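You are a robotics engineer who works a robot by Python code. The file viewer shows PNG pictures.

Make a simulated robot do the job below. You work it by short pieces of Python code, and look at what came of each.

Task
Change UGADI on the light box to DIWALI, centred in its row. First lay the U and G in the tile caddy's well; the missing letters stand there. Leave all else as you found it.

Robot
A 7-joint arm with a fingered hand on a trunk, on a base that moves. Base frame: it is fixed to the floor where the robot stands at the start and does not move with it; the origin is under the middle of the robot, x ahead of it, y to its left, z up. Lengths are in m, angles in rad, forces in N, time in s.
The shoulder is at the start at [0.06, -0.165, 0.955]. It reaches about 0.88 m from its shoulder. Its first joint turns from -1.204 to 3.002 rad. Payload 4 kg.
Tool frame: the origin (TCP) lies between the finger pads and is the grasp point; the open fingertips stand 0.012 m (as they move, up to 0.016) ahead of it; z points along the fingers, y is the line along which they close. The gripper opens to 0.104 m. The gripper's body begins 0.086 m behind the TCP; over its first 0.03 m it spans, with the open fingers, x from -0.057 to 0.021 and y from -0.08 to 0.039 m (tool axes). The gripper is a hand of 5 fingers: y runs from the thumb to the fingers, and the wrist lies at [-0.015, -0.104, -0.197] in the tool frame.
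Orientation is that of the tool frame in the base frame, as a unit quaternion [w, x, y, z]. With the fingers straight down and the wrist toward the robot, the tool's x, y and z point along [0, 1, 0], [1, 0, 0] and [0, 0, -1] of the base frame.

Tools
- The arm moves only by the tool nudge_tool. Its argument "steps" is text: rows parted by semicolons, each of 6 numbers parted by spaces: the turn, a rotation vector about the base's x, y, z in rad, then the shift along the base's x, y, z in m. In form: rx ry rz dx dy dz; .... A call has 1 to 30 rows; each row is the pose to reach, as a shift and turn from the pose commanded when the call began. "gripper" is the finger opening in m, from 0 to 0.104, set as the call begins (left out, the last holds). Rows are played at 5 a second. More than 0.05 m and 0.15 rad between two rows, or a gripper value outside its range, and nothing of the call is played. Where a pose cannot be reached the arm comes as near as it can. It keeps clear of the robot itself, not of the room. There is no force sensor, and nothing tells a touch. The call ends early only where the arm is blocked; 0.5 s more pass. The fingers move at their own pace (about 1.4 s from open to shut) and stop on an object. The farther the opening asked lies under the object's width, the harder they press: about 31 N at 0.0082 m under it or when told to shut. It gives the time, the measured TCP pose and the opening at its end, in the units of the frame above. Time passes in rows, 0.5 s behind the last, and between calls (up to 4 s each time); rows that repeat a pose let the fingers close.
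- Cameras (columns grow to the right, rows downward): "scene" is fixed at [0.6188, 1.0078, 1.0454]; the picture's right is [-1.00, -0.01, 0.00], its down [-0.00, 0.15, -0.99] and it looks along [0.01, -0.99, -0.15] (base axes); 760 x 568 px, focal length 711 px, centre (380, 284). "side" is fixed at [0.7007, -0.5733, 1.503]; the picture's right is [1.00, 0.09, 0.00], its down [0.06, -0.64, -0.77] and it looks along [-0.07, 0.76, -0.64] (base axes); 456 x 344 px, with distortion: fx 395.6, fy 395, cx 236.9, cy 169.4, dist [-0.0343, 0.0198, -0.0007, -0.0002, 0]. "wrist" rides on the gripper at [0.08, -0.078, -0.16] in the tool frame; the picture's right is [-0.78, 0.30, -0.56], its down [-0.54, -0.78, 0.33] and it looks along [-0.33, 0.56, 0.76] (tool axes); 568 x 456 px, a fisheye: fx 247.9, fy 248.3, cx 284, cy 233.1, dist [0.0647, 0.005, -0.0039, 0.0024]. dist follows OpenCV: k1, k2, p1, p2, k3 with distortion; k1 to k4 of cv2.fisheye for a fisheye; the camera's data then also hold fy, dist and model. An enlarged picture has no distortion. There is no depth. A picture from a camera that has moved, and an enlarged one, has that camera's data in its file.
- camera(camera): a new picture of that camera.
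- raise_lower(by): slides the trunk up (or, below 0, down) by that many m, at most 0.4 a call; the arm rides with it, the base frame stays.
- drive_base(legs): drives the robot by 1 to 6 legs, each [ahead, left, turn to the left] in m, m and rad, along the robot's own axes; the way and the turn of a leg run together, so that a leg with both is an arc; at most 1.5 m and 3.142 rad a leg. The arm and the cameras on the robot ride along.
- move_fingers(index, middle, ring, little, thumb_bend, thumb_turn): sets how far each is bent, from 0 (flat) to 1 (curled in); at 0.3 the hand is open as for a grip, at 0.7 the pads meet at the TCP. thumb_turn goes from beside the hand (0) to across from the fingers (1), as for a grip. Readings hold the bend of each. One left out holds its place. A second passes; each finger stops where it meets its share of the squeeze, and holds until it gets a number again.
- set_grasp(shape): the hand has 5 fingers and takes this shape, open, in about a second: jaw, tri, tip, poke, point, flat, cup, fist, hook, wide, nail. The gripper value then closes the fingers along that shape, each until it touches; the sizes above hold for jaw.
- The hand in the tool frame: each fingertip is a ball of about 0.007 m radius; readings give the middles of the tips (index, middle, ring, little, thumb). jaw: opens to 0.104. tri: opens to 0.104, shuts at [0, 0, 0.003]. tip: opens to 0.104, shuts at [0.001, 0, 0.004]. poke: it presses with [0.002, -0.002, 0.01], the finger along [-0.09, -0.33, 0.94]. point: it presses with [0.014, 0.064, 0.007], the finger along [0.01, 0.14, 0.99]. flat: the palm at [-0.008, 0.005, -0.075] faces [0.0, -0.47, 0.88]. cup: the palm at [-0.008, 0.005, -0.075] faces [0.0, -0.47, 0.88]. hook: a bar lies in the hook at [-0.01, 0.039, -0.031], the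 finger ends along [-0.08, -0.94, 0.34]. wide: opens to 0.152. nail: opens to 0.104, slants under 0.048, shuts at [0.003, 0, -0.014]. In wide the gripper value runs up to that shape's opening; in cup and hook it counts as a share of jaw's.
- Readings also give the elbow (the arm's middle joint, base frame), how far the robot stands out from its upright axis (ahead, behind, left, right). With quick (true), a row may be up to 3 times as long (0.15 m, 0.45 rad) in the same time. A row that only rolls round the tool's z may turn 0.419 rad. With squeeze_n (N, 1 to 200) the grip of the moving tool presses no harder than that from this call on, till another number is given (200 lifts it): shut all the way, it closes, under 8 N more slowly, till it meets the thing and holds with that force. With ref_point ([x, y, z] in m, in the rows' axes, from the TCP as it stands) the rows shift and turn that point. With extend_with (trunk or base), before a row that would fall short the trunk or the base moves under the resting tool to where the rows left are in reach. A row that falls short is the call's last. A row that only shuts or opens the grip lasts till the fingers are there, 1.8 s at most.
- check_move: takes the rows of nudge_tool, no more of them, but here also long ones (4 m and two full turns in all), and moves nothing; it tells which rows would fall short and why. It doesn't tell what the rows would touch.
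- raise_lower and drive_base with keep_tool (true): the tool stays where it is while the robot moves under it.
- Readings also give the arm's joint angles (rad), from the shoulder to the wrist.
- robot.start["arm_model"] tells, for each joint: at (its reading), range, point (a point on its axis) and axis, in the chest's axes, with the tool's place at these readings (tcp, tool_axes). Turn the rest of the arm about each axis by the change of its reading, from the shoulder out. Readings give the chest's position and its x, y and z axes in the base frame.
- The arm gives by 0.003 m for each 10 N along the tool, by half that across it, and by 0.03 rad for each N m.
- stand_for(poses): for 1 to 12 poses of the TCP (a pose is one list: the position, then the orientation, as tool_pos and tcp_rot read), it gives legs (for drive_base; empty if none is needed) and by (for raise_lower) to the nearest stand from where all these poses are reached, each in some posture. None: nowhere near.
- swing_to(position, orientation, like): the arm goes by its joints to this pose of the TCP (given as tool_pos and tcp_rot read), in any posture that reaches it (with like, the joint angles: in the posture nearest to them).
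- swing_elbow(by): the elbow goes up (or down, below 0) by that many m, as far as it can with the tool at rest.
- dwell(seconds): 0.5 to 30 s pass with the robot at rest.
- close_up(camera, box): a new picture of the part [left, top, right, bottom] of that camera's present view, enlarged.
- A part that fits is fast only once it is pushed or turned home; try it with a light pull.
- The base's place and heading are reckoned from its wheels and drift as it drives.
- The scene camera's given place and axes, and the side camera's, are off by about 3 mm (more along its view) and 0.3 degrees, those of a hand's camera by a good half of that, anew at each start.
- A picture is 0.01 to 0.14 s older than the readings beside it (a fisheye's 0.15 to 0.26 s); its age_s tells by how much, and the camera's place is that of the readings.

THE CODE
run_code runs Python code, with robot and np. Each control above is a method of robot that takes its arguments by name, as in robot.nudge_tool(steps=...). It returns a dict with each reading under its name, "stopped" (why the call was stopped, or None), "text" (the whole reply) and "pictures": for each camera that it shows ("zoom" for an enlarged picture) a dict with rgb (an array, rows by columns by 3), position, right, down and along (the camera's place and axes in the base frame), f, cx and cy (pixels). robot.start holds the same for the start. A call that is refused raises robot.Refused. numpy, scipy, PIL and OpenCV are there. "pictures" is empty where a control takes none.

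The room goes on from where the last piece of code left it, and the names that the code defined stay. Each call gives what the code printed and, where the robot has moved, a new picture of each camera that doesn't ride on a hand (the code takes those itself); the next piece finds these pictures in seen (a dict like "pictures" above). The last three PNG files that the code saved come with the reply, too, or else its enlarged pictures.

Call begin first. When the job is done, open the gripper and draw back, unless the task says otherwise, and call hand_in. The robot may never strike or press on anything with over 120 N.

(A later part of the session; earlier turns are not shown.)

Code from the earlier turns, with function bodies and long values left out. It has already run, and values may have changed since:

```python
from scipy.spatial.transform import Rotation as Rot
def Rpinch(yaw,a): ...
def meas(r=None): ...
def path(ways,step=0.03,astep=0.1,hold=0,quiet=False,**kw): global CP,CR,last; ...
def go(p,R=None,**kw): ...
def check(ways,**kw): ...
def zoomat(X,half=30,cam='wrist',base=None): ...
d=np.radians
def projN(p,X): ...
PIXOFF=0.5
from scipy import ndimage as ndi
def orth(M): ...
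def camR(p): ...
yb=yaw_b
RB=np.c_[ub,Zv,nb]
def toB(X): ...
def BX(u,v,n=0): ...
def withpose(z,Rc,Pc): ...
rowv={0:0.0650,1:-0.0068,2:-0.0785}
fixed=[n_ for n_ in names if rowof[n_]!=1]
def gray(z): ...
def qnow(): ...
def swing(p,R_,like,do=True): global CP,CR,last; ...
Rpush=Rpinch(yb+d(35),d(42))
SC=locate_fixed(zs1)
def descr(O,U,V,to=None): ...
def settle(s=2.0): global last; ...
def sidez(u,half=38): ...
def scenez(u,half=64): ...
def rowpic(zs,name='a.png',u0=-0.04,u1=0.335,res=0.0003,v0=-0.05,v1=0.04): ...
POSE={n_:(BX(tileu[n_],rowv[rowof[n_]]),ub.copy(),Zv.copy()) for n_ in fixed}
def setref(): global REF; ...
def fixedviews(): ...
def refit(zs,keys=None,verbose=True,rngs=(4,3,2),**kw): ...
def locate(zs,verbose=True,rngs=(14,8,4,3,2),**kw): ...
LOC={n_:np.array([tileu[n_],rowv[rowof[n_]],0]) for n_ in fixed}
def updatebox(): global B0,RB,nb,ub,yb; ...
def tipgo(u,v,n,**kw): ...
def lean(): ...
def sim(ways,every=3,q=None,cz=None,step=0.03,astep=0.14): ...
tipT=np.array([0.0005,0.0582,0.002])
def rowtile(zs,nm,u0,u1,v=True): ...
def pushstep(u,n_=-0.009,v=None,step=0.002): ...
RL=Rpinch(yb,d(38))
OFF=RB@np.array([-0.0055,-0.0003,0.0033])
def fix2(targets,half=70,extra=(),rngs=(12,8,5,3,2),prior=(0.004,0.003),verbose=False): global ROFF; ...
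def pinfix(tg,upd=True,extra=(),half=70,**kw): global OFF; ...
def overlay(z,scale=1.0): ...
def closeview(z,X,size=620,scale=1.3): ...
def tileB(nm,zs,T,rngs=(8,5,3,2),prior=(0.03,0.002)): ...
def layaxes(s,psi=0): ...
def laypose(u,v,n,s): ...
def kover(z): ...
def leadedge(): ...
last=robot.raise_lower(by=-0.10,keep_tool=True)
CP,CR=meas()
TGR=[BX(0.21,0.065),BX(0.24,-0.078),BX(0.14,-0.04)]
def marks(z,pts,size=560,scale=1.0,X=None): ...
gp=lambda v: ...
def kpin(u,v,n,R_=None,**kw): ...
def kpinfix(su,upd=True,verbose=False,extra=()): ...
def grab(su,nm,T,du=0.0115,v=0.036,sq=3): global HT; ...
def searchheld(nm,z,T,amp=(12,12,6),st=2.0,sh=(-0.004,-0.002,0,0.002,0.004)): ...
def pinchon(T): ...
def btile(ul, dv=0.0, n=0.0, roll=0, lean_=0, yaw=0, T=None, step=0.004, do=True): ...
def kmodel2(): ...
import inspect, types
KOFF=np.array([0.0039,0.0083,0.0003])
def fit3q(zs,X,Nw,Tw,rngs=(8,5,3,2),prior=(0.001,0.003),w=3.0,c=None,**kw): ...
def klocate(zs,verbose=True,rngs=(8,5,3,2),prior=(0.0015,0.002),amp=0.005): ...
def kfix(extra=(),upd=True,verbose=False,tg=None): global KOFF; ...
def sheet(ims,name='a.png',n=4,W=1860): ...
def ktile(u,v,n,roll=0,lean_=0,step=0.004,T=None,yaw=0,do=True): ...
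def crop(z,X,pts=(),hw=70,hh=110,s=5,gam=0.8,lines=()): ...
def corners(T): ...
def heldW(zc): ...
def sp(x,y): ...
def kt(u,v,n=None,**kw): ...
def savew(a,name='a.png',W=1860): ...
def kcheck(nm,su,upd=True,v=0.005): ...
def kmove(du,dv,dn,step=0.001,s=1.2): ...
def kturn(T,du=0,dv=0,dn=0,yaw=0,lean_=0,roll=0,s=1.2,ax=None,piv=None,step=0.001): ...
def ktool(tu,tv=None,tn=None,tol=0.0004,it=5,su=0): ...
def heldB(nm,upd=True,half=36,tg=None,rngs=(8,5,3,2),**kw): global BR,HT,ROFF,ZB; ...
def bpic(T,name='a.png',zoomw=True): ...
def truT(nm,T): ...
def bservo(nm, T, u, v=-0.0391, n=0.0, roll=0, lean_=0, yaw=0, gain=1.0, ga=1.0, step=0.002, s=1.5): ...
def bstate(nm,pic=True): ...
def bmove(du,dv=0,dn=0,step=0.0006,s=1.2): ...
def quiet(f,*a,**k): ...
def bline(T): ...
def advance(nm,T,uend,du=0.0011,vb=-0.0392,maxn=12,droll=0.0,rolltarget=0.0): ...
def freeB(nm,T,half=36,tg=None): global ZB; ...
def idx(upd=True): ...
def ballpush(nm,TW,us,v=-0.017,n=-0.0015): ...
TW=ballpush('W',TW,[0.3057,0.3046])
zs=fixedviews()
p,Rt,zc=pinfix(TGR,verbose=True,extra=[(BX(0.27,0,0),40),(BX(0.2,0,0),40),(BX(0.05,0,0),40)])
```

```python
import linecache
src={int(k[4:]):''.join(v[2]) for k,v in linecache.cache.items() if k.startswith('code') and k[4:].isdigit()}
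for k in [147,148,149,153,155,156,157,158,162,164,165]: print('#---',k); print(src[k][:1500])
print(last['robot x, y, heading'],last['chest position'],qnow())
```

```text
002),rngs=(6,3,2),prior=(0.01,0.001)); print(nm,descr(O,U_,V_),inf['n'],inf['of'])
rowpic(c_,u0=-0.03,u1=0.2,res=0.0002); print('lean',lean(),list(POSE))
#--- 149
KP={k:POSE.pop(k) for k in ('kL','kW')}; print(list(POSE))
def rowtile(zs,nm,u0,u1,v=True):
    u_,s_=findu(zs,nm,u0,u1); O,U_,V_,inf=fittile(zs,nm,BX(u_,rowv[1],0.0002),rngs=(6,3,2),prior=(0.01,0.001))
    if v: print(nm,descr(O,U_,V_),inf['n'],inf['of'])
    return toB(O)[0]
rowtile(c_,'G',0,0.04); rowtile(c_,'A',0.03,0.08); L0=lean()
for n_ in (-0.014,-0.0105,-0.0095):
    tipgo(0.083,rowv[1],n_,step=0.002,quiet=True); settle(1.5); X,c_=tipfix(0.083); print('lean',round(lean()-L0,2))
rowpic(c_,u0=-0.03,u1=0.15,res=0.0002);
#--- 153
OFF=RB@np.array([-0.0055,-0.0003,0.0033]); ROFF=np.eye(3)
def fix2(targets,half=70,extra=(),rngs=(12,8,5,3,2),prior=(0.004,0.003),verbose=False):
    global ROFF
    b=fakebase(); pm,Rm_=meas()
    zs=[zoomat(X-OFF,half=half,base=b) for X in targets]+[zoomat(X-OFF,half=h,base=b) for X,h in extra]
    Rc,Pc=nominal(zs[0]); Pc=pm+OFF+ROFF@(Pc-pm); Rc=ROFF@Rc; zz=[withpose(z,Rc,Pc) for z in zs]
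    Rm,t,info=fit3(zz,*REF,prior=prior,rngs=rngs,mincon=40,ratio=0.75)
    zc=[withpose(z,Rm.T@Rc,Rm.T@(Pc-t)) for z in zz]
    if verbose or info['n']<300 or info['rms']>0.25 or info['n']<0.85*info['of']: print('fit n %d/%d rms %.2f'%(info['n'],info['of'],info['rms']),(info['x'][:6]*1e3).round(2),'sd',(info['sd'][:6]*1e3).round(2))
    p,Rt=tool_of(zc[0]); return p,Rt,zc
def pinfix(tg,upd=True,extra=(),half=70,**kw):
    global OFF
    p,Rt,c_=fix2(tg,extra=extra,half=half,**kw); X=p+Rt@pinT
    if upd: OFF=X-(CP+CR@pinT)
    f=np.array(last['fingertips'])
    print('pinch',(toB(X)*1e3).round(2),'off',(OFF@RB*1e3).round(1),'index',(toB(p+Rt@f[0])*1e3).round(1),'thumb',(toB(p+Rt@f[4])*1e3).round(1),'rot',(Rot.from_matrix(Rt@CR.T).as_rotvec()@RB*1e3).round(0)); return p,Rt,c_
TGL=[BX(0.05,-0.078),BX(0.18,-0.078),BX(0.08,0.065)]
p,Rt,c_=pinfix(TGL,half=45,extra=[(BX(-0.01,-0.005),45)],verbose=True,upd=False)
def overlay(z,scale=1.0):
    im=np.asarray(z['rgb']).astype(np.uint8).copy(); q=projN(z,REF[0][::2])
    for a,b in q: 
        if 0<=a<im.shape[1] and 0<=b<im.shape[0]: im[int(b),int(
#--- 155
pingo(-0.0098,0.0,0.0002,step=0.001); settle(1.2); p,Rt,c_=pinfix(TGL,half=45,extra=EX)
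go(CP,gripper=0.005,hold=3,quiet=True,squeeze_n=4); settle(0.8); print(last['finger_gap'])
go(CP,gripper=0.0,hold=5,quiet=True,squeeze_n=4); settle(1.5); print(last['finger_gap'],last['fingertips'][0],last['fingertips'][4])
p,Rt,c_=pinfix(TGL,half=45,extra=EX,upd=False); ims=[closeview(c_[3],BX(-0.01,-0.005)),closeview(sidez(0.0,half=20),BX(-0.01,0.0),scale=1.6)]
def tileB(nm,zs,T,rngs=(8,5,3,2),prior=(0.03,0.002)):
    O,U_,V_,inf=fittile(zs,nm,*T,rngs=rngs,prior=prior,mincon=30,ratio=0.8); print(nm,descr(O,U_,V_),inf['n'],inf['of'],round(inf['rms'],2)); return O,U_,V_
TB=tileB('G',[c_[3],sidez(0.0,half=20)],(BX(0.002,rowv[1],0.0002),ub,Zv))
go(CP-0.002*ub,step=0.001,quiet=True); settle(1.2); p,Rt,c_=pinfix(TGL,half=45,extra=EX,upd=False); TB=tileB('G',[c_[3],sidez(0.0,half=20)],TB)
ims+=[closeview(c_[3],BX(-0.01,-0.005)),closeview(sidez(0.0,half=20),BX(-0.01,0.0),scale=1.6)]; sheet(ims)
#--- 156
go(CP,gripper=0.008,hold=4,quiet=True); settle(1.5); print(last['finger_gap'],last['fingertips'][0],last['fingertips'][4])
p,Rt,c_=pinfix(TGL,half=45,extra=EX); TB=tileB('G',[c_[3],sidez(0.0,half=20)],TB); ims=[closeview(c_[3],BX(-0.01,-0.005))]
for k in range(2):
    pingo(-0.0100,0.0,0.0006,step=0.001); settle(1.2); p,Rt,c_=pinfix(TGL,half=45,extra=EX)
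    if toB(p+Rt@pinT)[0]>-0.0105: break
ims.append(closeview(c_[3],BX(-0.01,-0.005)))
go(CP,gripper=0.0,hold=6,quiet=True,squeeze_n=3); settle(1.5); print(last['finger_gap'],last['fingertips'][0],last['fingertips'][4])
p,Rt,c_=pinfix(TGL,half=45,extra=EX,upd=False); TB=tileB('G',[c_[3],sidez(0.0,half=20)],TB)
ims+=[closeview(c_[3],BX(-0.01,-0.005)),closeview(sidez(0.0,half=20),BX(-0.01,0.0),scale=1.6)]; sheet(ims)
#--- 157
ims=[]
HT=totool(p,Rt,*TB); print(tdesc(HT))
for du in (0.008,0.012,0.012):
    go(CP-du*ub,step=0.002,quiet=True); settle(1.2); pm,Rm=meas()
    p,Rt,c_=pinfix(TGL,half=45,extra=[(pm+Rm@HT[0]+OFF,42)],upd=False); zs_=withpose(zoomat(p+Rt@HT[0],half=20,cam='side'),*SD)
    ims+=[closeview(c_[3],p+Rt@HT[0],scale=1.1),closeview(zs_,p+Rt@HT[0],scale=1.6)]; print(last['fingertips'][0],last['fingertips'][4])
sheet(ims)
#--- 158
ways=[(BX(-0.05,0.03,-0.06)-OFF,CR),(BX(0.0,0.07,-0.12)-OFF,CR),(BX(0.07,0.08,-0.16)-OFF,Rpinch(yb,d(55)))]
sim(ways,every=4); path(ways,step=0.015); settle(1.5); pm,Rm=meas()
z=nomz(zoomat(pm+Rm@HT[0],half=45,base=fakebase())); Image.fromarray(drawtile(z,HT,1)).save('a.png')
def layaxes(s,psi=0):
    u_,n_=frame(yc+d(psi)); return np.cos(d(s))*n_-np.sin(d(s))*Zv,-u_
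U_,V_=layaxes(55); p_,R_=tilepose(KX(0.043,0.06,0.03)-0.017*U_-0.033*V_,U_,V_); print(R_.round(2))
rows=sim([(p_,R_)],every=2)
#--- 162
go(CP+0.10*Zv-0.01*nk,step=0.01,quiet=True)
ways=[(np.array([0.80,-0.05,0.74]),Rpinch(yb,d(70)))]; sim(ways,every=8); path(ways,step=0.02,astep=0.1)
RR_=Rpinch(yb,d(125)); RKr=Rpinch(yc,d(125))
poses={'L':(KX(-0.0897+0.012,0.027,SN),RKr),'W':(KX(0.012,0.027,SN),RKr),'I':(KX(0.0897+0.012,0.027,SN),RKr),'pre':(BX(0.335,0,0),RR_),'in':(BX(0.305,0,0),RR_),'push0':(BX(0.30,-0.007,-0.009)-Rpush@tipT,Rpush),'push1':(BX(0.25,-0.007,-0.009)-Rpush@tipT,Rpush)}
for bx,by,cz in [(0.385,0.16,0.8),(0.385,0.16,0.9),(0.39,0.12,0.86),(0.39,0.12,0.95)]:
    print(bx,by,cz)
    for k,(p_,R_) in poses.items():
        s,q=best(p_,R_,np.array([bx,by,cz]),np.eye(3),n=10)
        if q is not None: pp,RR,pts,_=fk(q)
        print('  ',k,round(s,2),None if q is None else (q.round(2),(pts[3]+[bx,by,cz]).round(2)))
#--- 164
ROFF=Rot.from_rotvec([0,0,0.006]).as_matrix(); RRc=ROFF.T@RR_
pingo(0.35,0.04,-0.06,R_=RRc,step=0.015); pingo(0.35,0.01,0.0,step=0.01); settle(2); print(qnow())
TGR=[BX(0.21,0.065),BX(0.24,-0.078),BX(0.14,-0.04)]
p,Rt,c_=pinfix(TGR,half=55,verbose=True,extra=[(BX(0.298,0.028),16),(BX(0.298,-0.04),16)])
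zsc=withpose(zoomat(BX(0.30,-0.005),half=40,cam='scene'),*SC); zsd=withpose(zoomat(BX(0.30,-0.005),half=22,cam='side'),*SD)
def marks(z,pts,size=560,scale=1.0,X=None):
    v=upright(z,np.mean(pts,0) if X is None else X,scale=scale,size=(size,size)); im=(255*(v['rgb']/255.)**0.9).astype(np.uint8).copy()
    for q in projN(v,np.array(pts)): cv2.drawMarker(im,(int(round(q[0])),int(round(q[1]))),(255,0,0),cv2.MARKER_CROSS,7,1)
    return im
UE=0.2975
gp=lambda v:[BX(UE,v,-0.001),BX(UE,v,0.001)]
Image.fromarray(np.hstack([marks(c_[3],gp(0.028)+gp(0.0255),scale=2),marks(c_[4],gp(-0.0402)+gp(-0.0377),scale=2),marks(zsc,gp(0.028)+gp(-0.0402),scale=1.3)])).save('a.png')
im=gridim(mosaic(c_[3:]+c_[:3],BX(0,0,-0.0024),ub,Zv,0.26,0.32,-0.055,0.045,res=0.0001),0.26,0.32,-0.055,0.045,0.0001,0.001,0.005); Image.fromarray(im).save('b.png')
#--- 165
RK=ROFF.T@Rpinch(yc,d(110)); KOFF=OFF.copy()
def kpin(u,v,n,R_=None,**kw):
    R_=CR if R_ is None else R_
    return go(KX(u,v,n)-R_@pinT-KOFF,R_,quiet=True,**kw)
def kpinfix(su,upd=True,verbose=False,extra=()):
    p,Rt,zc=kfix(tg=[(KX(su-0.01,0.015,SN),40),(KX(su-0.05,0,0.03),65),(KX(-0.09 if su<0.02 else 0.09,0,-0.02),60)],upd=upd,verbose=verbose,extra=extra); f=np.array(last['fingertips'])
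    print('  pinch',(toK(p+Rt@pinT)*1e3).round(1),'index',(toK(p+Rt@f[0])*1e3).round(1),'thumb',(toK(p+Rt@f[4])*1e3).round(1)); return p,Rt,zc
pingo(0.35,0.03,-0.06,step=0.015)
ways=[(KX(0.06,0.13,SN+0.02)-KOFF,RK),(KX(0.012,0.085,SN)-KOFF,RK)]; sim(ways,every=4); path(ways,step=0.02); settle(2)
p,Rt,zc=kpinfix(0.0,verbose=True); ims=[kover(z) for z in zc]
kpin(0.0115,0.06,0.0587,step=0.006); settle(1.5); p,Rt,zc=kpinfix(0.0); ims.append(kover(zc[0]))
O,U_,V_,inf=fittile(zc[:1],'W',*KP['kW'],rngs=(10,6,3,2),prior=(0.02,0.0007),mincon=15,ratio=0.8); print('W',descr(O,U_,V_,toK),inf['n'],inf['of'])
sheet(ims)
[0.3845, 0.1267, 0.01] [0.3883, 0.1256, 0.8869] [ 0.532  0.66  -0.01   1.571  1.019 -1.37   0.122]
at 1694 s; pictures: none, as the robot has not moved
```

```python
RBIN=CR.copy(); OFFR=OFF.copy(); KOFFR=KOFF.copy()
ways=[(BX(0.30,0.07,-0.10),CR),(np.array([0.90,-0.12,0.78]),Rpinch(yb,d(95)))]; sim(ways,every=4); path(ways,step=0.02)
last=robot.raise_lower(by=0.10,keep_tool=True); settle(0.5); CP,CR=meas(); print(last['chest position'],qnow())
ways=[(np.array([0.80,-0.05,0.76]),Rpinch(yb,d(70)))]; sim(ways,every=4); path(ways,step=0.02,astep=0.1)
last=robot.drive_base(legs=[[-0.003,0.185,0]]); STAND=7; print(last['stopped'],last['robot x, y, heading']); settle(0.5); CP,CR=meas()
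go(CP,gripper=0.104,hold=5,quiet=True,squeeze_n=200); settle(3); print(last['text'])
print(src[147]); print(src[148][:900])
ways=[(BX(0.09,0.02,-0.08)-Rpush@tipT,Rpush)]; sim(ways,every=2)
```

```text
0 [ 0.56  0.67 -0.01  1.63  1.02 -1.43  0.19] el [ 0.61 -0.25  0.67] wr [ 0.88 -0.24  0.84]
4 [ 0.7   0.79 -0.09  1.93  1.05 -1.74  0.32] el [ 0.62 -0.28  0.71] wr [ 0.82 -0.19  0.95]
5 [ 0.77  0.81 -0.12  1.99  1.07 -1.83  0.33] el [ 0.63 -0.28  0.73] wr [ 0.81 -0.17  0.98]
at [ 0.9022 -0.1206  0.7791] err mm [ 2.2 -0.6 -0.9] rot [ 0.002  0.006 -0.006] gap 0.0097 q [0.787, 0.878, -0.187, 1.993, 1.121, -1.763, 0.374] chest z 0.8873
[0.3872, 0.124, 0.9837] [ 0.483  0.89  -0.159  2.033  1.007 -1.532  0.326]
0 [ 0.46  0.9  -0.2   2.15  0.92 -1.56  0.39] el [ 0.56 -0.3   0.8 ] wr [ 0.78 -0.14  0.97]
4 [ 0.55  0.82 -0.58  2.51  0.48 -1.93  0.58] el [ 0.59 -0.28  0.79] wr [ 0.69 -0.02  0.95]
at [ 0.801  -0.0505  0.7608] err mm [ 1.  -0.5  0.8] rot [-0.     0.001  0.007] gap 0.0097 q [0.548, 0.822, -0.574, 2.515, 0.483, -1.916, 0.567] chest z 0.9852
None [0.3796, 0.3112, 0.017]
t: 1712.2
tool_pos: [0.7998, 0.136, 0.7619]
tcp_rot: [0.134, 0.608, 0.775, -0.109]
finger_gap: 0.0953
shape: tip
bend: [0.31, 0.93, 0.95, 0.96, 0.35, 0.98]
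fingertips: [[0.001, 0.0568, 0.0031], [-0.0077, -0.0038, -0.0475], [-0.0248, -0.0062, -0.056], [-0.0361, -0.0087, -0.0621], [0.0005, -0.0595, 0.0009]]
joint angles: [0.548, 0.822, -0.572, 2.513, 0.489, -1.916, 0.565]
elbow: [0.5872, -0.0916, 0.7883]
trunk travel left (down, up): [-0.48, 0.43]
robot x, y, heading: [0.3796, 0.3117, 0.017]
stands out: [0.481, 0.24, 0.24, 0.485]
chest position: [0.3828, 0.3095, 0.9849]
chest axes: [[0.9999, 0.0111, -0.0016], [-0.0111, 0.9999, 0.0027], [0.0017, -0.0026, 1.0]]
tipT=np.array([0.0005,0.0582,0.002]); OFF=np.zeros(3)
swing(BX(0.10,0.10,-0.10)-Rpush@tipT,Rpush,[0.17,0.68,-0.31,1.83,0.3,-0.8,-0.6],do=False)
swing(BX(0.10,0.10,-0.10)-Rpush@tipT,Rpush,[0.17,0.68,-0.31,1.83,0.3,-0.8,-0.6])
tipgo(0.088,0.02,-0.04,step=0.015); tipgo(0.088,rowv[1],-0.025,step=0.008,quiet=True); settle(3)
X,c_=tipfix(0.088); print(last['fingertips'][0])
for nm in 'GA':
    print(nm,descr(*POSE[nm]))
    u_,s_=findu(c_,nm,0.0,0.08); O,U_,V_,inf=fittile(c_,nm,BX(u_,rowv[1],0.0002),rngs=(6,3,2),prior=(0.01,0.001)); print(nm,descr(O,U_,V_),inf['n'],inf['of'])
rowpic(c_,u0=-0.03,u1=0.2,res=0.0002); print('lean',lean(),list(POSE))
fail at 0 [0.8163 0.1212 0.7454]
at 1712 s; pictures: scene, side
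```

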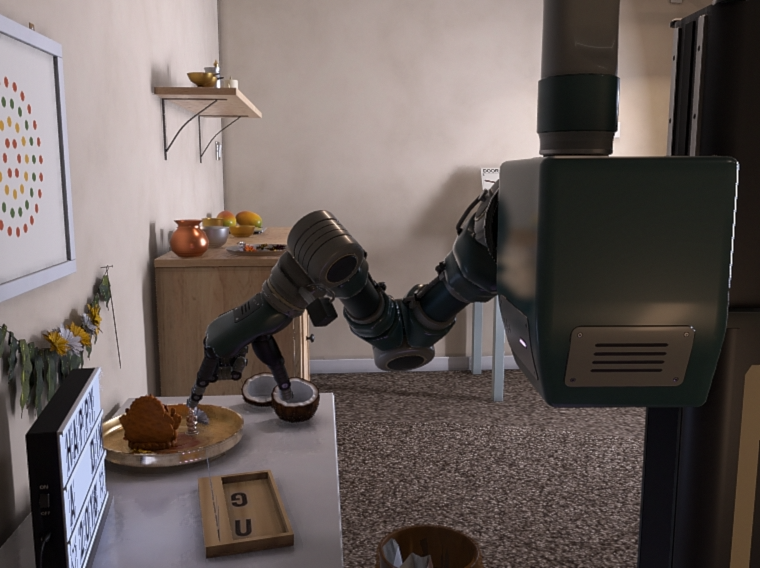

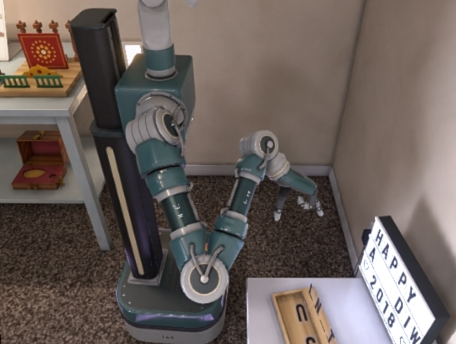

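```python
swing(BX(0.10,0.10,-0.10)-Rpush@tipT,Rpush,[0.17,0.68,-0.31,1.83,0.3,-0.8,-0.6],do=False)
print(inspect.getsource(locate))
```

```text
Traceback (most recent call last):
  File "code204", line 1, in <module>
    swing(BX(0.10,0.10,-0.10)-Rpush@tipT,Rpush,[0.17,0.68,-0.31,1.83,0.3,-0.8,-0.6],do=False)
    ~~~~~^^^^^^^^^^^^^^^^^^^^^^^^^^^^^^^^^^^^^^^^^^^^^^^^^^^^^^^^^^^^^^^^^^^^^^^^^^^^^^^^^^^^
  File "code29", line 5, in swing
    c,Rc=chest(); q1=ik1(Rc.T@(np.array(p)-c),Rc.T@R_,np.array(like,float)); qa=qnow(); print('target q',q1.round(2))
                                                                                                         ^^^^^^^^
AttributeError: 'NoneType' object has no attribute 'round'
at 1712 s; pictures: none, as the robot has not moved
```

```python
print(Rpush@Rpush.T, Rpush, tipT, BX(0.10,0.10,-0.10))
print(check([(BX(0.10,0.10,-0.10)-Rpush@tipT,Rpush)]))
```

```text
[[ 1. -0. -0.]
 [-0.  1.  0.]
 [-0.  0.  1.]] [[-0.4993  0.6657  0.5546]
 [ 0.4454  0.7462 -0.4947]
 [-0.7431  0.     -0.6691]] [0.0005 0.0582 0.002 ] [0.9373 0.061  0.725 ]
every row is in reach
fingertips at the last pose, as now bent (base frame): [[0.936, 0.059, 0.724], [0.871, 0.035, 0.764], [0.873, 0.029, 0.782], [0.874, 0.026, 0.794], [0.857, -0.028, 0.725]]
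at 1714 s; pictures: scene, side
```

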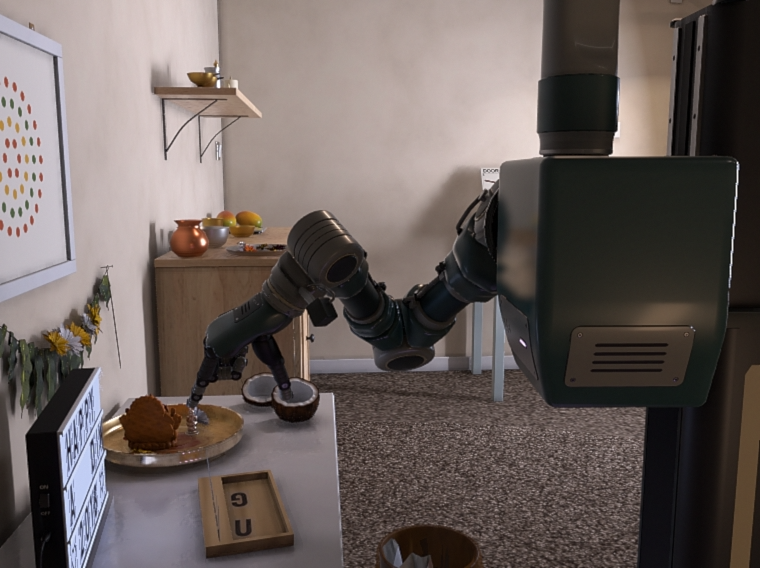

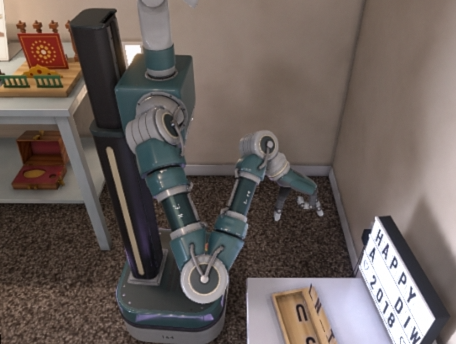

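```python
def chest(): return np.array(last['chest position']),orth(np.array(last['chest axes']).T)
swing(BX(0.10,0.10,-0.10)-Rpush@tipT,Rpush,[0.17,0.68,-0.31,1.83,0.3,-0.8,-0.6],do=False)
ways=[(BX(0.09,0.06,-0.10)-Rpush@tipT,Rpush)]; rows=sim(ways,every=2)
```

```text
target q [-0.02  0.93 -0.06  2.23  0.48 -1.02 -0.48]
  tcp [0.8  0.14 0.76] cam [0.69 0.24 0.88] elbow [ 0.58 -0.09  0.79]
  tcp [0.82 0.13 0.75] cam [0.7  0.23 0.87] elbow [ 0.56 -0.1   0.78]
  tcp [0.83 0.11 0.74] cam [0.7  0.2  0.85] elbow [ 0.54 -0.11  0.78]
  tcp [0.85 0.1  0.74] cam [0.71 0.18 0.83] elbow [ 0.52 -0.11  0.77]
  tcp [0.87 0.07 0.73] cam [0.71 0.15 0.81] elbow [ 0.5  -0.12  0.77]
  tcp [0.88 0.05 0.73] cam [0.71 0.11 0.79] elbow [ 0.48 -0.12  0.78]
  tcp [0.9  0.02 0.73] cam [0.72 0.08 0.77] elbow [ 0.46 -0.13  0.78]
0 [ 0.49  0.92 -0.58  2.48  0.45 -1.73  0.46] el [ 0.56 -0.12  0.8 ] wr [0.69 0.15 0.93]
2 [ 0.37  1.09 -0.59  2.4   0.36 -1.36  0.28] el [ 0.52 -0.15  0.83] wr [0.7  0.11 0.89]
4 [ 0.27  1.22 -0.61  2.27  0.26 -0.99  0.14] el [ 0.5  -0.17  0.86] wr [0.72 0.07 0.85]
5 [ 0.24  1.26 -0.63  2.19  0.21 -0.82  0.07] el [ 0.49 -0.17  0.87] wr [0.72 0.04 0.83]
at 1714 s; pictures: none, as the robot has not moved
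```

```python
swing(BX(0.10,0.10,-0.10)-Rpush@tipT,Rpush,[0.17,0.68,-0.31,1.83,0.3,-0.8,-0.6])
OFF=RB@np.array([-0.0055,-0.0003,0.0033]); ROFF=Rot.from_rotvec([0,0,0.006]).as_matrix()
tipgo(0.088,0.02,-0.05,step=0.015); settle(2)
TGP=[BX(0.06,0.065),BX(0.1,-0.078),BX(0.22,-0.06)]
p,Rt,c_=pinfix(TGP,half=60,rngs=(24,16,10,6,3,2),prior=(0.01,0.006),verbose=True,extra=[(BX(0.04,-0.007),55)])
p,Rt,c_=pinfix(TGP,half=60,verbose=True,extra=[(BX(0.04,-0.007),55)])
print(Rot.from_matrix(Rt@CR.T).as_rotvec(), last['fingertips'][0], toB(p+Rt@tipT))
sheet([overlay(z) for z in c_])
```

```text
target q [-0.02  0.93 -0.06  2.23  0.48 -1.02 -0.48]
  tcp [0.8  0.14 0.76] cam [0.69 0.24 0.88] elbow [ 0.58 -0.09  0.79]
  tcp [0.82 0.13 0.75] cam [0.7  0.23 0.87] elbow [ 0.56 -0.1   0.78]
  tcp [0.83 0.11 0.74] cam [0.7  0.2  0.85] elbow [ 0.54 -0.11  0.78]
  tcp [0.85 0.1  0.74] cam [0.71 0.18 0.83] elbow [ 0.52 -0.11  0.77]
  tcp [0.87 0.07 0.73] cam [0.71 0.15 0.81] elbow [ 0.5  -0.12  0.77]
  tcp [0.88 0.05 0.73] cam [0.71 0.11 0.79] elbow [ 0.48 -0.12  0.78]
  tcp [0.9  0.02 0.73] cam [0.72 0.08 0.77] elbow [ 0.46 -0.13  0.78]
None [0.8969, 0.0191, 0.7263] [-0.026, 0.922, -0.047, 2.241, 0.475, -1.026, -0.487]
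at [0.9406 0.0349 0.6491] err mm [-1.1 -0.4  2.1] rot [-0.002  0.    -0.002] gap 0.0953 q [0.065, 0.759, -0.23, 2.005, 0.314, -0.881, -0.538] chest z 0.9846
fit n 1620/1623 rms 0.17 [-0.65 -1.84  0.75  0.24 -2.07  0.8 ] sd [0.09 0.39 0.13 0.03 0.01 0.01]
pinch [122.09  19.44 -98.19] off [-6.3  0.1  2.3] index [ 88.3  19.2 -51.9] thumb [ 154.3   21.3 -147.7] rot [-2.  1.  0.]
fit n 1625/1628 rms 0.15 [-0.52 -1.55  0.99 -0.87 -1.42  1.26] sd [0.09 0.39 0.13 0.03 0.01 0.01]
pinch [122.05  19.38 -98.19] off [-6.3  0.1  2.3] index [ 88.3  19.2 -51.9] thumb [ 154.2   21.2 -147.7] rot [-2.  1.  0.]
[-0.0002  0.0021  0.0012] [0.001, 0.0568, 0.0031] [ 0.0871  0.0203 -0.051 ]
at 1723 s; pictures: scene, side, a.png
```

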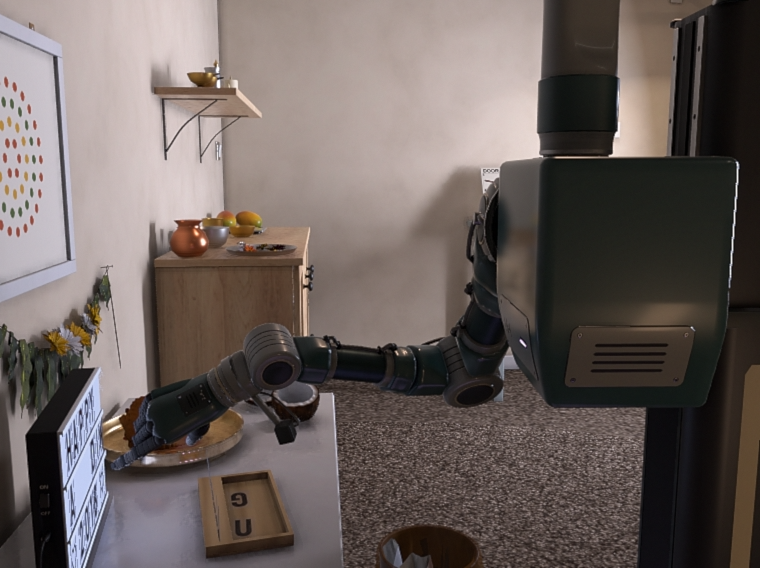

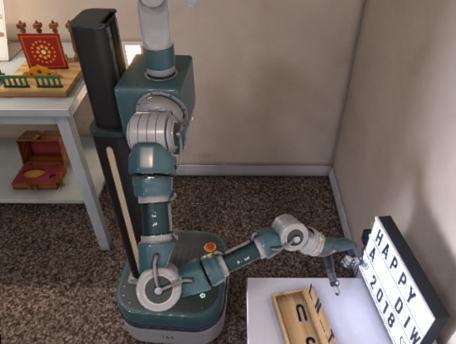

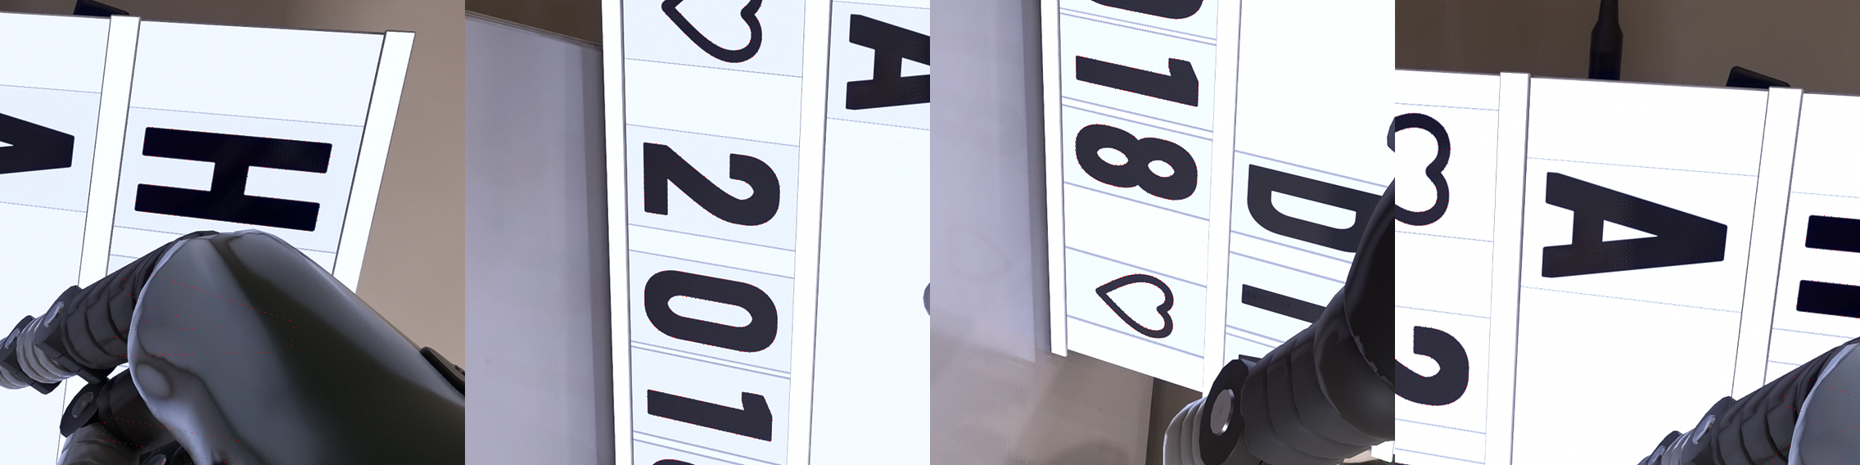

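```python
last=robot.set_grasp(shape='tip'); print(last['fingertips'][0],last['finger_gap'],last['bend'])
go(CP,gripper=0.104,hold=2,quiet=True)
for k in range(4): settle(2); print(last['fingertips'][0],last['finger_gap'],last['bend'])
for k in sorted(src):
    if 'tipT=' in src[k] and k<172: print('#',k,[l for l in src[k].splitlines() if 'tipT=' in l or 'squeeze' in l or 'move_fingers' in l][:4])
```

```text
[0.001, 0.0568, 0.0031] 0.0953 [0.31, 0.93, 0.95, 0.96, 0.35, 0.97]
[0.001, 0.0568, 0.0031] 0.0953 [0.31, 0.93, 0.95, 0.96, 0.35, 0.97]
[0.001, 0.0568, 0.0031] 0.0953 [0.31, 0.93, 0.95, 0.96, 0.35, 0.97]
[0.001, 0.0568, 0.0031] 0.0953 [0.31, 0.93, 0.95, 0.96, 0.35, 0.97]
[0.001, 0.0568, 0.0031] 0.0953 [0.31, 0.93, 0.95, 0.96, 0.35, 0.97]
# 25 ["tipT=np.array(last['fingertips'][0])"]
# 27 ['tipT=np.array([0.0006,0.0583,0.0015])']
# 38 ['tipT=np.array([0.0006,0.0583,0.0015])']
# 41 ["tipT=np.array(last['fingertips'][0]); X=p+Rt@tipT"]
# 44 ["last=robot.move_fingers(index=0.15); settle(6); print(last['fingertips'],last['bend'])", "tipT=np.array(last['fingertips'][0])"]
# 147 ['tipT=np.array([0.0005,0.0582,0.002]); OFF=np.zeros(3)']
at 1735 s; pictures: scene, side
```

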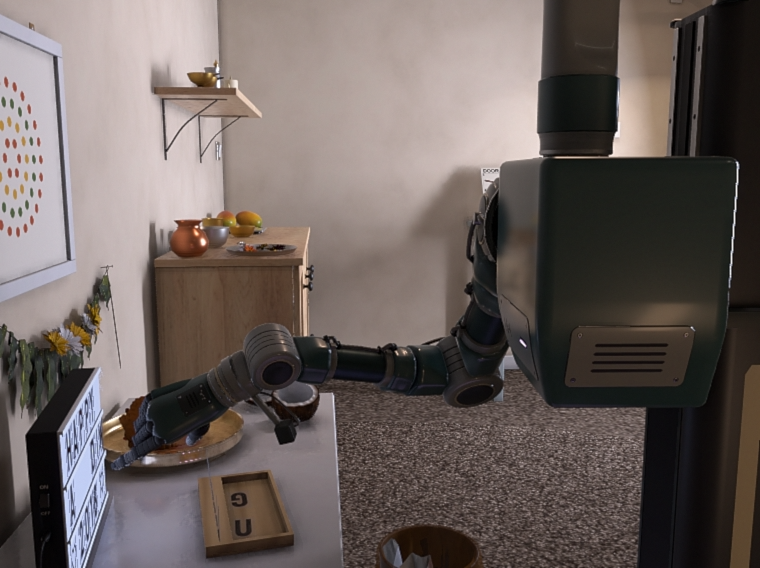

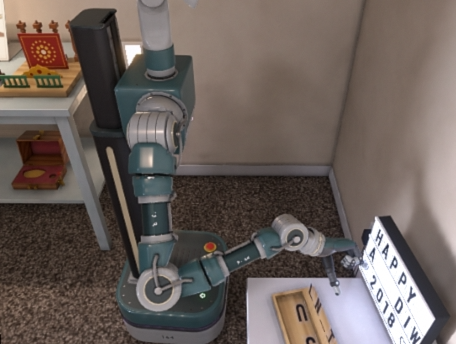

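```python
def tipfix(u=0.06,upd=True,**kw):
    global OFF
    tg=TGP if u<0.15 else TGP2
    p,Rt,c_=fix2(tg,half=60,extra=[(BX(u-0.025,-0.007),55),(BX(u,-0.007,-0.005),28)],**kw); X=p+Rt@tipT
    if upd: OFF=X-(CP+CR@tipT)
    print('tip',(toB(X)*1e3).round(2),'off',(OFF@RB*1e3).round(2),last['fingertips'][0]); return toB(X),c_
TGP=[BX(0.04,0.065),BX(0.06,-0.078),BX(0.17,-0.078)]
L0=lean(); print(L0)
for n_ in (-0.025,-0.014,-0.011,-0.0098):
    tipgo(0.064,rowv[1],n_,step=0.008 if n_<-0.02 else 0.002,quiet=True); settle(1.5); X,c_=tipfix(0.064); print('  lean',round(lean()-L0,2))
a_=rowtile(c_[3:4],'A',0.02,0.05)
sheet([closeview(c_[4],BX(0.06,-0.007,-0.003),scale=1.1),closeview(scenez(0.06),BX(0.06,-0.007,-0.003),scale=2.5),closeview(sidez(0.06),BX(0.06,-0.007,-0.003),scale=3)])
```

```text
-0.22
tip [ 63.53  -7.86 -24.21] off [-6.8  -0.99  3.13] [0.001, 0.0568, 0.0031]
  lean 0.0
tip [ 64.41  -6.24 -13.81] off [-6.39 -0.43  3.33] [0.001, 0.0568, 0.0031]
  lean 0.0
tip [ 64.    -7.04 -11.15] off [-6.39 -0.67  3.17] [0.001, 0.0568, 0.0031]
  lean -0.01
tip [ 63.75  -6.76 -10.63] off [-6.64 -0.63  2.34] [0.001, 0.0568, 0.0031]
  lean 0.0
A c [36.13 -7.04  0.23] roll 0.02 yaw 0.43 lean -0.05 170 170
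at 1753 s; pictures: scene, side, a.png
```

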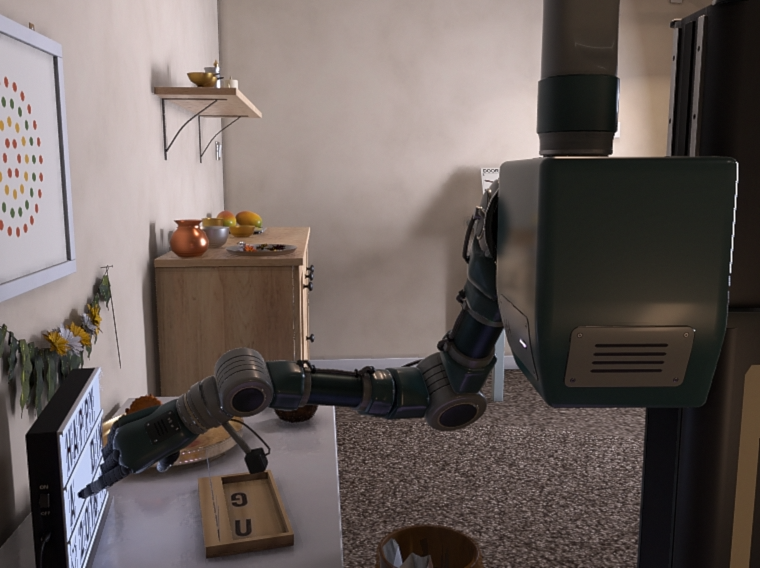

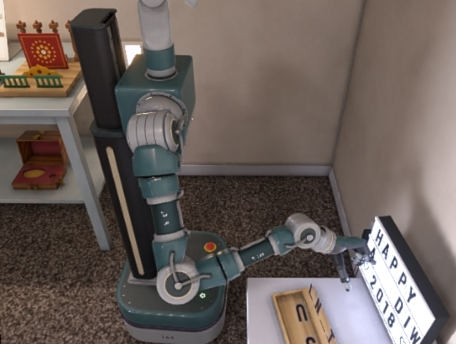

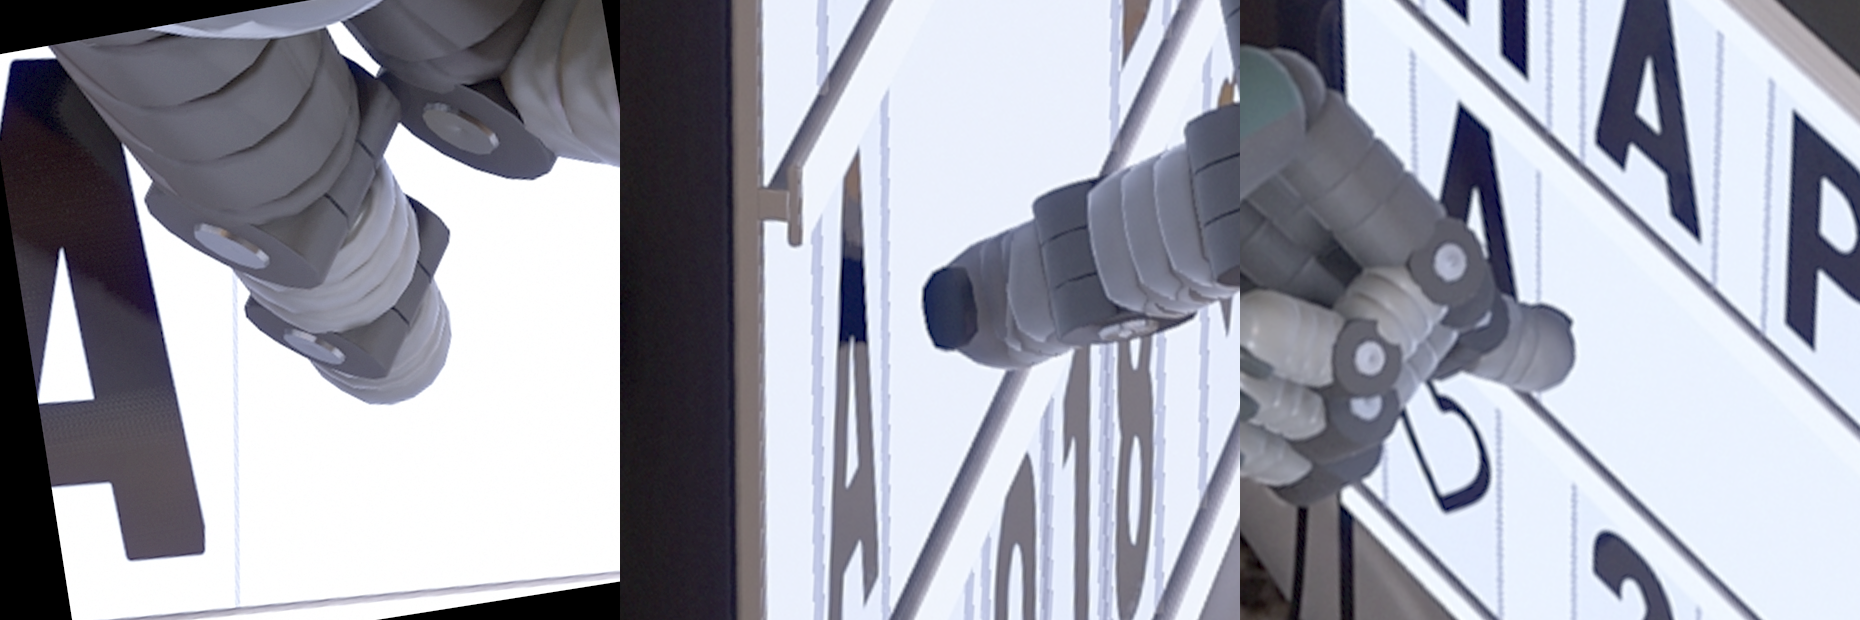

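```python
def nailn(u,v=None,pic=None):
    # depth (n) of the nail's silhouette in the scene view, taking it to lie at u
    v=rowv[1] if v is None else v
    s=withpose(zoomat(BX(u,v,-0.003),half=64,cam='scene'),*SC); g=gray(s); ns=np.arange(0.003,-0.008,-0.00005); best_=[]
    for vv in np.arange(v-0.006,v+0.0061,0.0005):
        q=projN(s,np.array([BX(u,vv,n) for n in ns]))-PIXOFF; val=ndi.map_coordinates(g,[q[:,1],q[:,0]],order=1)
        k=np.nonzero(val<0.5*(np.percentile(g,90)+40))[0]; best_.append(ns[k[0]] if len(k) else -0.008)
    if pic: savew(crop(s,BX(u,v,0),[[BX(u,v+a,0.001) for a in (-0.004,0,0.004)],[BX(u,v+a,0.0) for a in (-0.004,0,0.004)]],hw=60,hh=50,s=7),pic)
    return np.array(best_)
print((nailn(0.0645,pic='a.png')*1e3).round(2))
```

```text
[-2.5  -2.25 -2.05 -1.85 -1.75 -1.6  -1.55 -1.45 -1.4  -1.35 -1.35 -1.35
 -1.4  -1.65 -1.95 -2.2  -2.6  -3.35 -4.15 -4.65 -5.2  -5.7  -6.3  -7.1
 -8.  ]
at 1755 s; pictures: a.png
```

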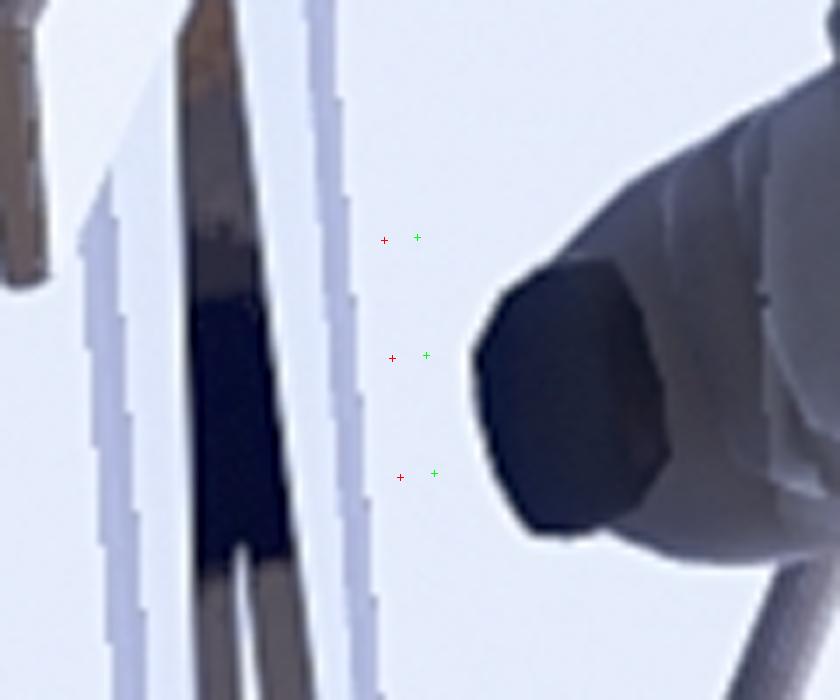

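```python
for u_ in (0.060,0.055,0.050):
    X,c_=pushstep(u_,n_=-0.0091,step=0.001); a_=rowtile(c_[3:4],'A',0.015,0.045); print('   nail n',round(nailn(X[0]+0.0007,X[1],pic='a.png').max()*1e3,2))
rowpic(c_[3:4]+c_[:3],'b.png',u0=-0.03,u1=0.15,res=0.0002);
```

```text
tip [60.44 -7.44 -9.45] off [-6.2  -1.27  1.99] [-0.0004, 0.0583, 0.0019]
  lean 0.81
A c [36.25 -6.84  0.08] roll -0.09 yaw 0.57 lean 0.09 154 154
   nail n -0.75
tip [55.51 -6.46 -9.45] off [-5.69 -0.93  1.63] [0.0003, 0.0564, 0.0036]
  lean 0.81
A c [36.25 -7.14  0.36] roll 0.04 yaw 0.54 lean 0.03 150 150
   nail n -0.45
tip [49.83 -6.54 -9.51] off [-5.86 -0.67  1.22] [0.0002, 0.0571, 0.0032]
  lean 0.81
A c [36.21 -7.11  0.16] roll 0.05 yaw 0.57 lean -0.01 131 132
   nail n 3.0
at 1768 s; pictures: scene, side, a.png, b.png
```

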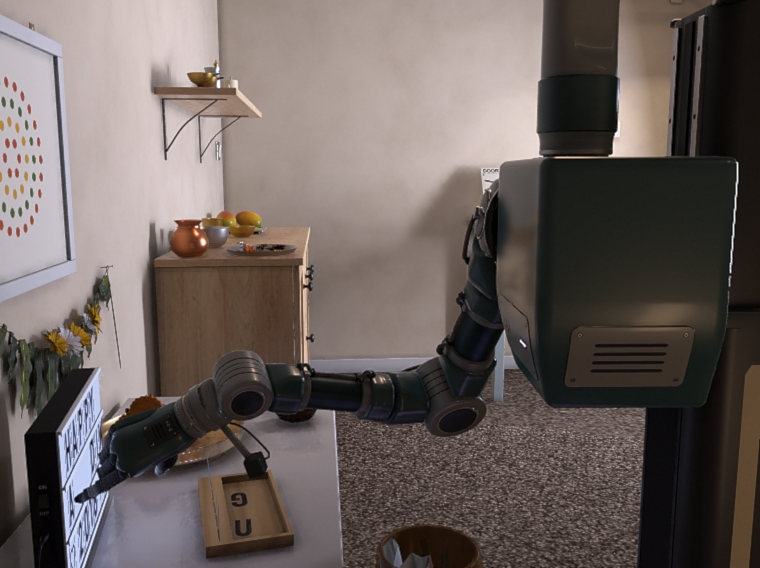

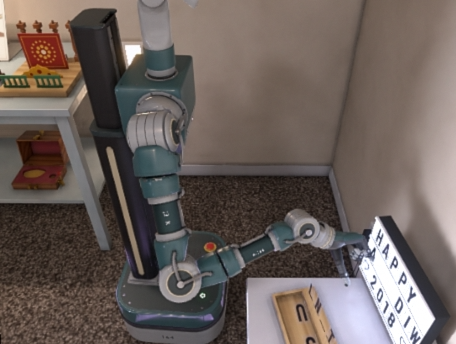

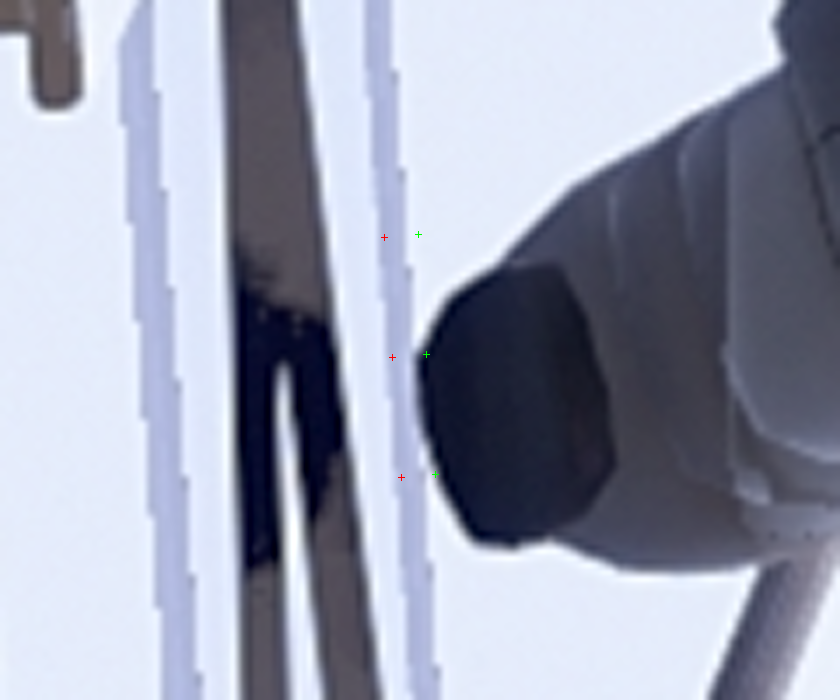

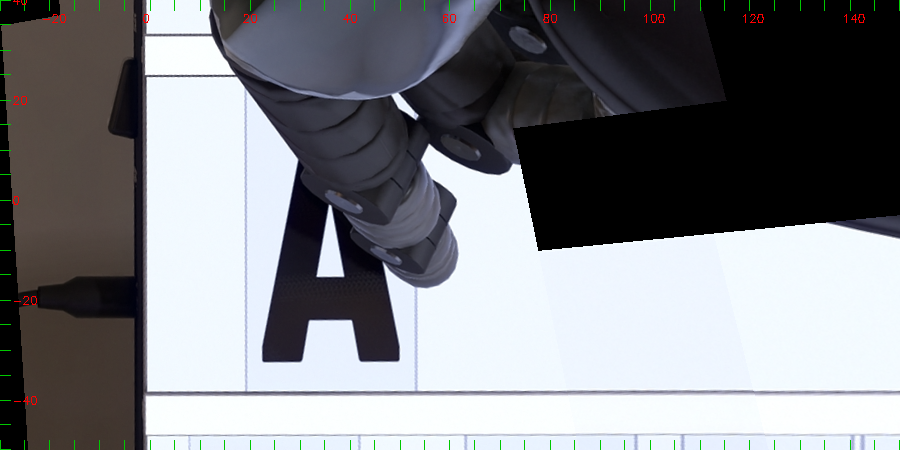

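```python
def scenebox(u,v=None):
    v=rowv[1] if v is None else v
    s=withpose(zoomat(BX(u,v,-0.003),half=64,cam='scene'),*SC)
    Rm,t,info=fit3q([s],*REF,prior=(0.003,0.002),rngs=(10,6,3,2),mincon=40,ratio=0.75,w=1.5)
    X=BX(u,v,0); sh=(Rm@X+t-X)@RB
    return withpose(s,Rm.T@camR(s),Rm.T@(s['position']-t)),sh,info
def nailn(u,v=None,pic='a.png'):
    v=rowv[1] if v is None else v
    s,sh,info=scenebox(u,v); g=gray(s); ns=np.arange(-0.0035,0.002,0.00005); best_=[]
    for vv in np.arange(v-0.005,v+0.0021,0.0005):
        q=projN(s,np.array([BX(u,vv,n) for n in ns]))-PIXOFF; val=ndi.map_coordinates(g,[q[:,1],q[:,0]],order=1)
        k=np.nonzero(val>125)[0]; best_.append(ns[k[0]] if len(k) else 0.002)
    if pic: savew(crop(s,BX(u,v,0),[[BX(u,v+a,0.001) for a in (-0.004,0,0.004)],[BX(u,v+a,0.0) for a in (-0.004,0,0.004)]],hw=60,hh=50,s=7),pic)
    r=np.sort(best_)[-3]; print('   nail n %.2f'%(r*1e3),'box shift',(sh*1e3).round(2),info['n'],info['of']); return r
nailn(X[0]+0.0007,X[1])
X,c_=pushstep(0.059,n_=-0.0095,step=0.001); a_=rowtile(c_[3:4],'A',0.015,0.045); nn=nailn(X[0]+0.0007,X[1])
```

```text
nail n -0.75 box shift [-0.    0.    1.16] 673 695
tip [59.18 -7.91 -9.61] off [-5.69 -1.79  1.11] [-0.0003, 0.0539, 0.0034]
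  lean 1.23
A c [36.37 -7.14  0.65] roll 0.02 yaw 0.04 lean 0.07 153 153
   nail n -3.10 box shift [-0.45  0.16  1.75] 679 691
at 1776 s; pictures: scene, side, a.png
```

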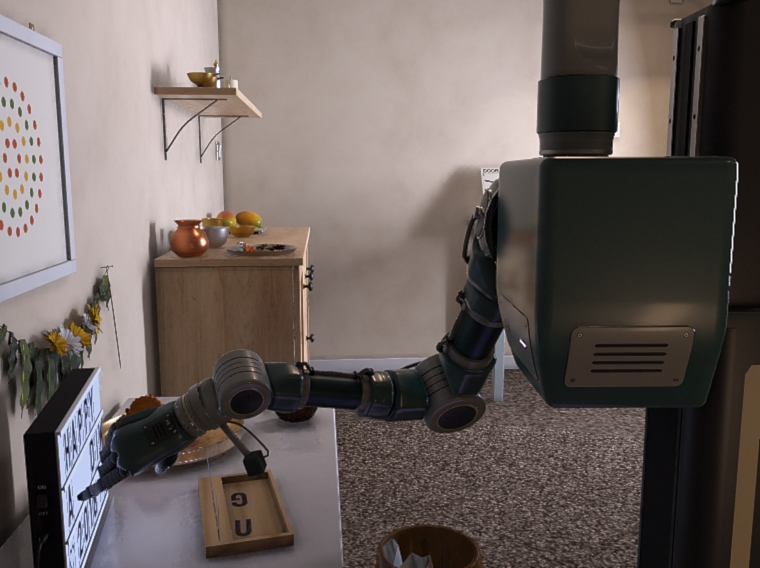

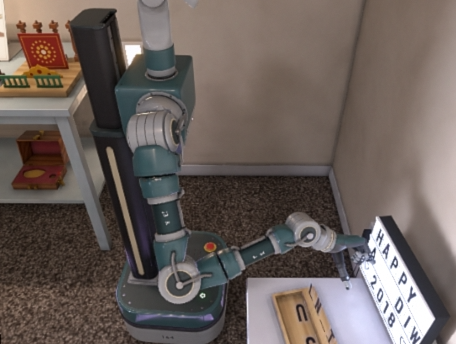

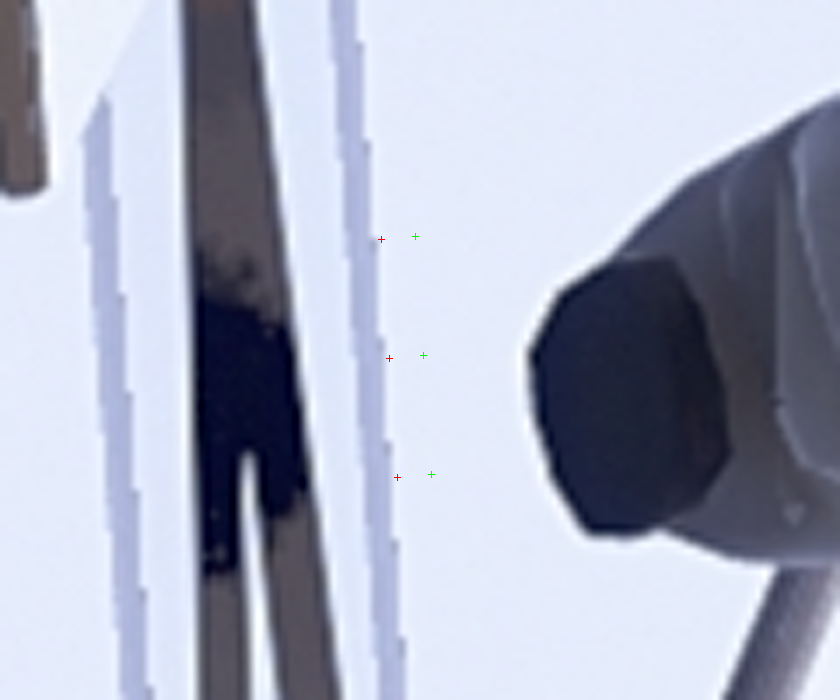

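```python
tipgo(0.066,rowv[1],-0.0125,step=0.002,quiet=True)
for k in range(3):
    settle(5); X,c_=tipfix(0.066); nn=nailn(X[0]+0.0007,X[1]); print('   offset %.2f'%((nn-X[2])*1e3))
```

```text
tip [ 65.57  -6.13 -12.08] off [-6.11 -1.12  1.53] [0.0005, 0.0578, 0.0028]
   nail n -3.50 box shift [-0.34  0.13  1.7 ] 733 749
   offset 8.58
tip [ 65.55  -6.08 -12.22] off [-6.14 -1.06  1.4 ] [0.0005, 0.0578, 0.0028]
   nail n -3.50 box shift [-0.33  0.12  1.71] 733 749
   offset 8.72
tip [ 65.55  -6.07 -12.21] off [-6.14 -1.06  1.4 ] [0.0005, 0.0578, 0.0028]
   nail n -3.50 box shift [-0.34  0.13  1.7 ] 733 749
   offset 8.71
at 1798 s; pictures: scene, side, a.png
```

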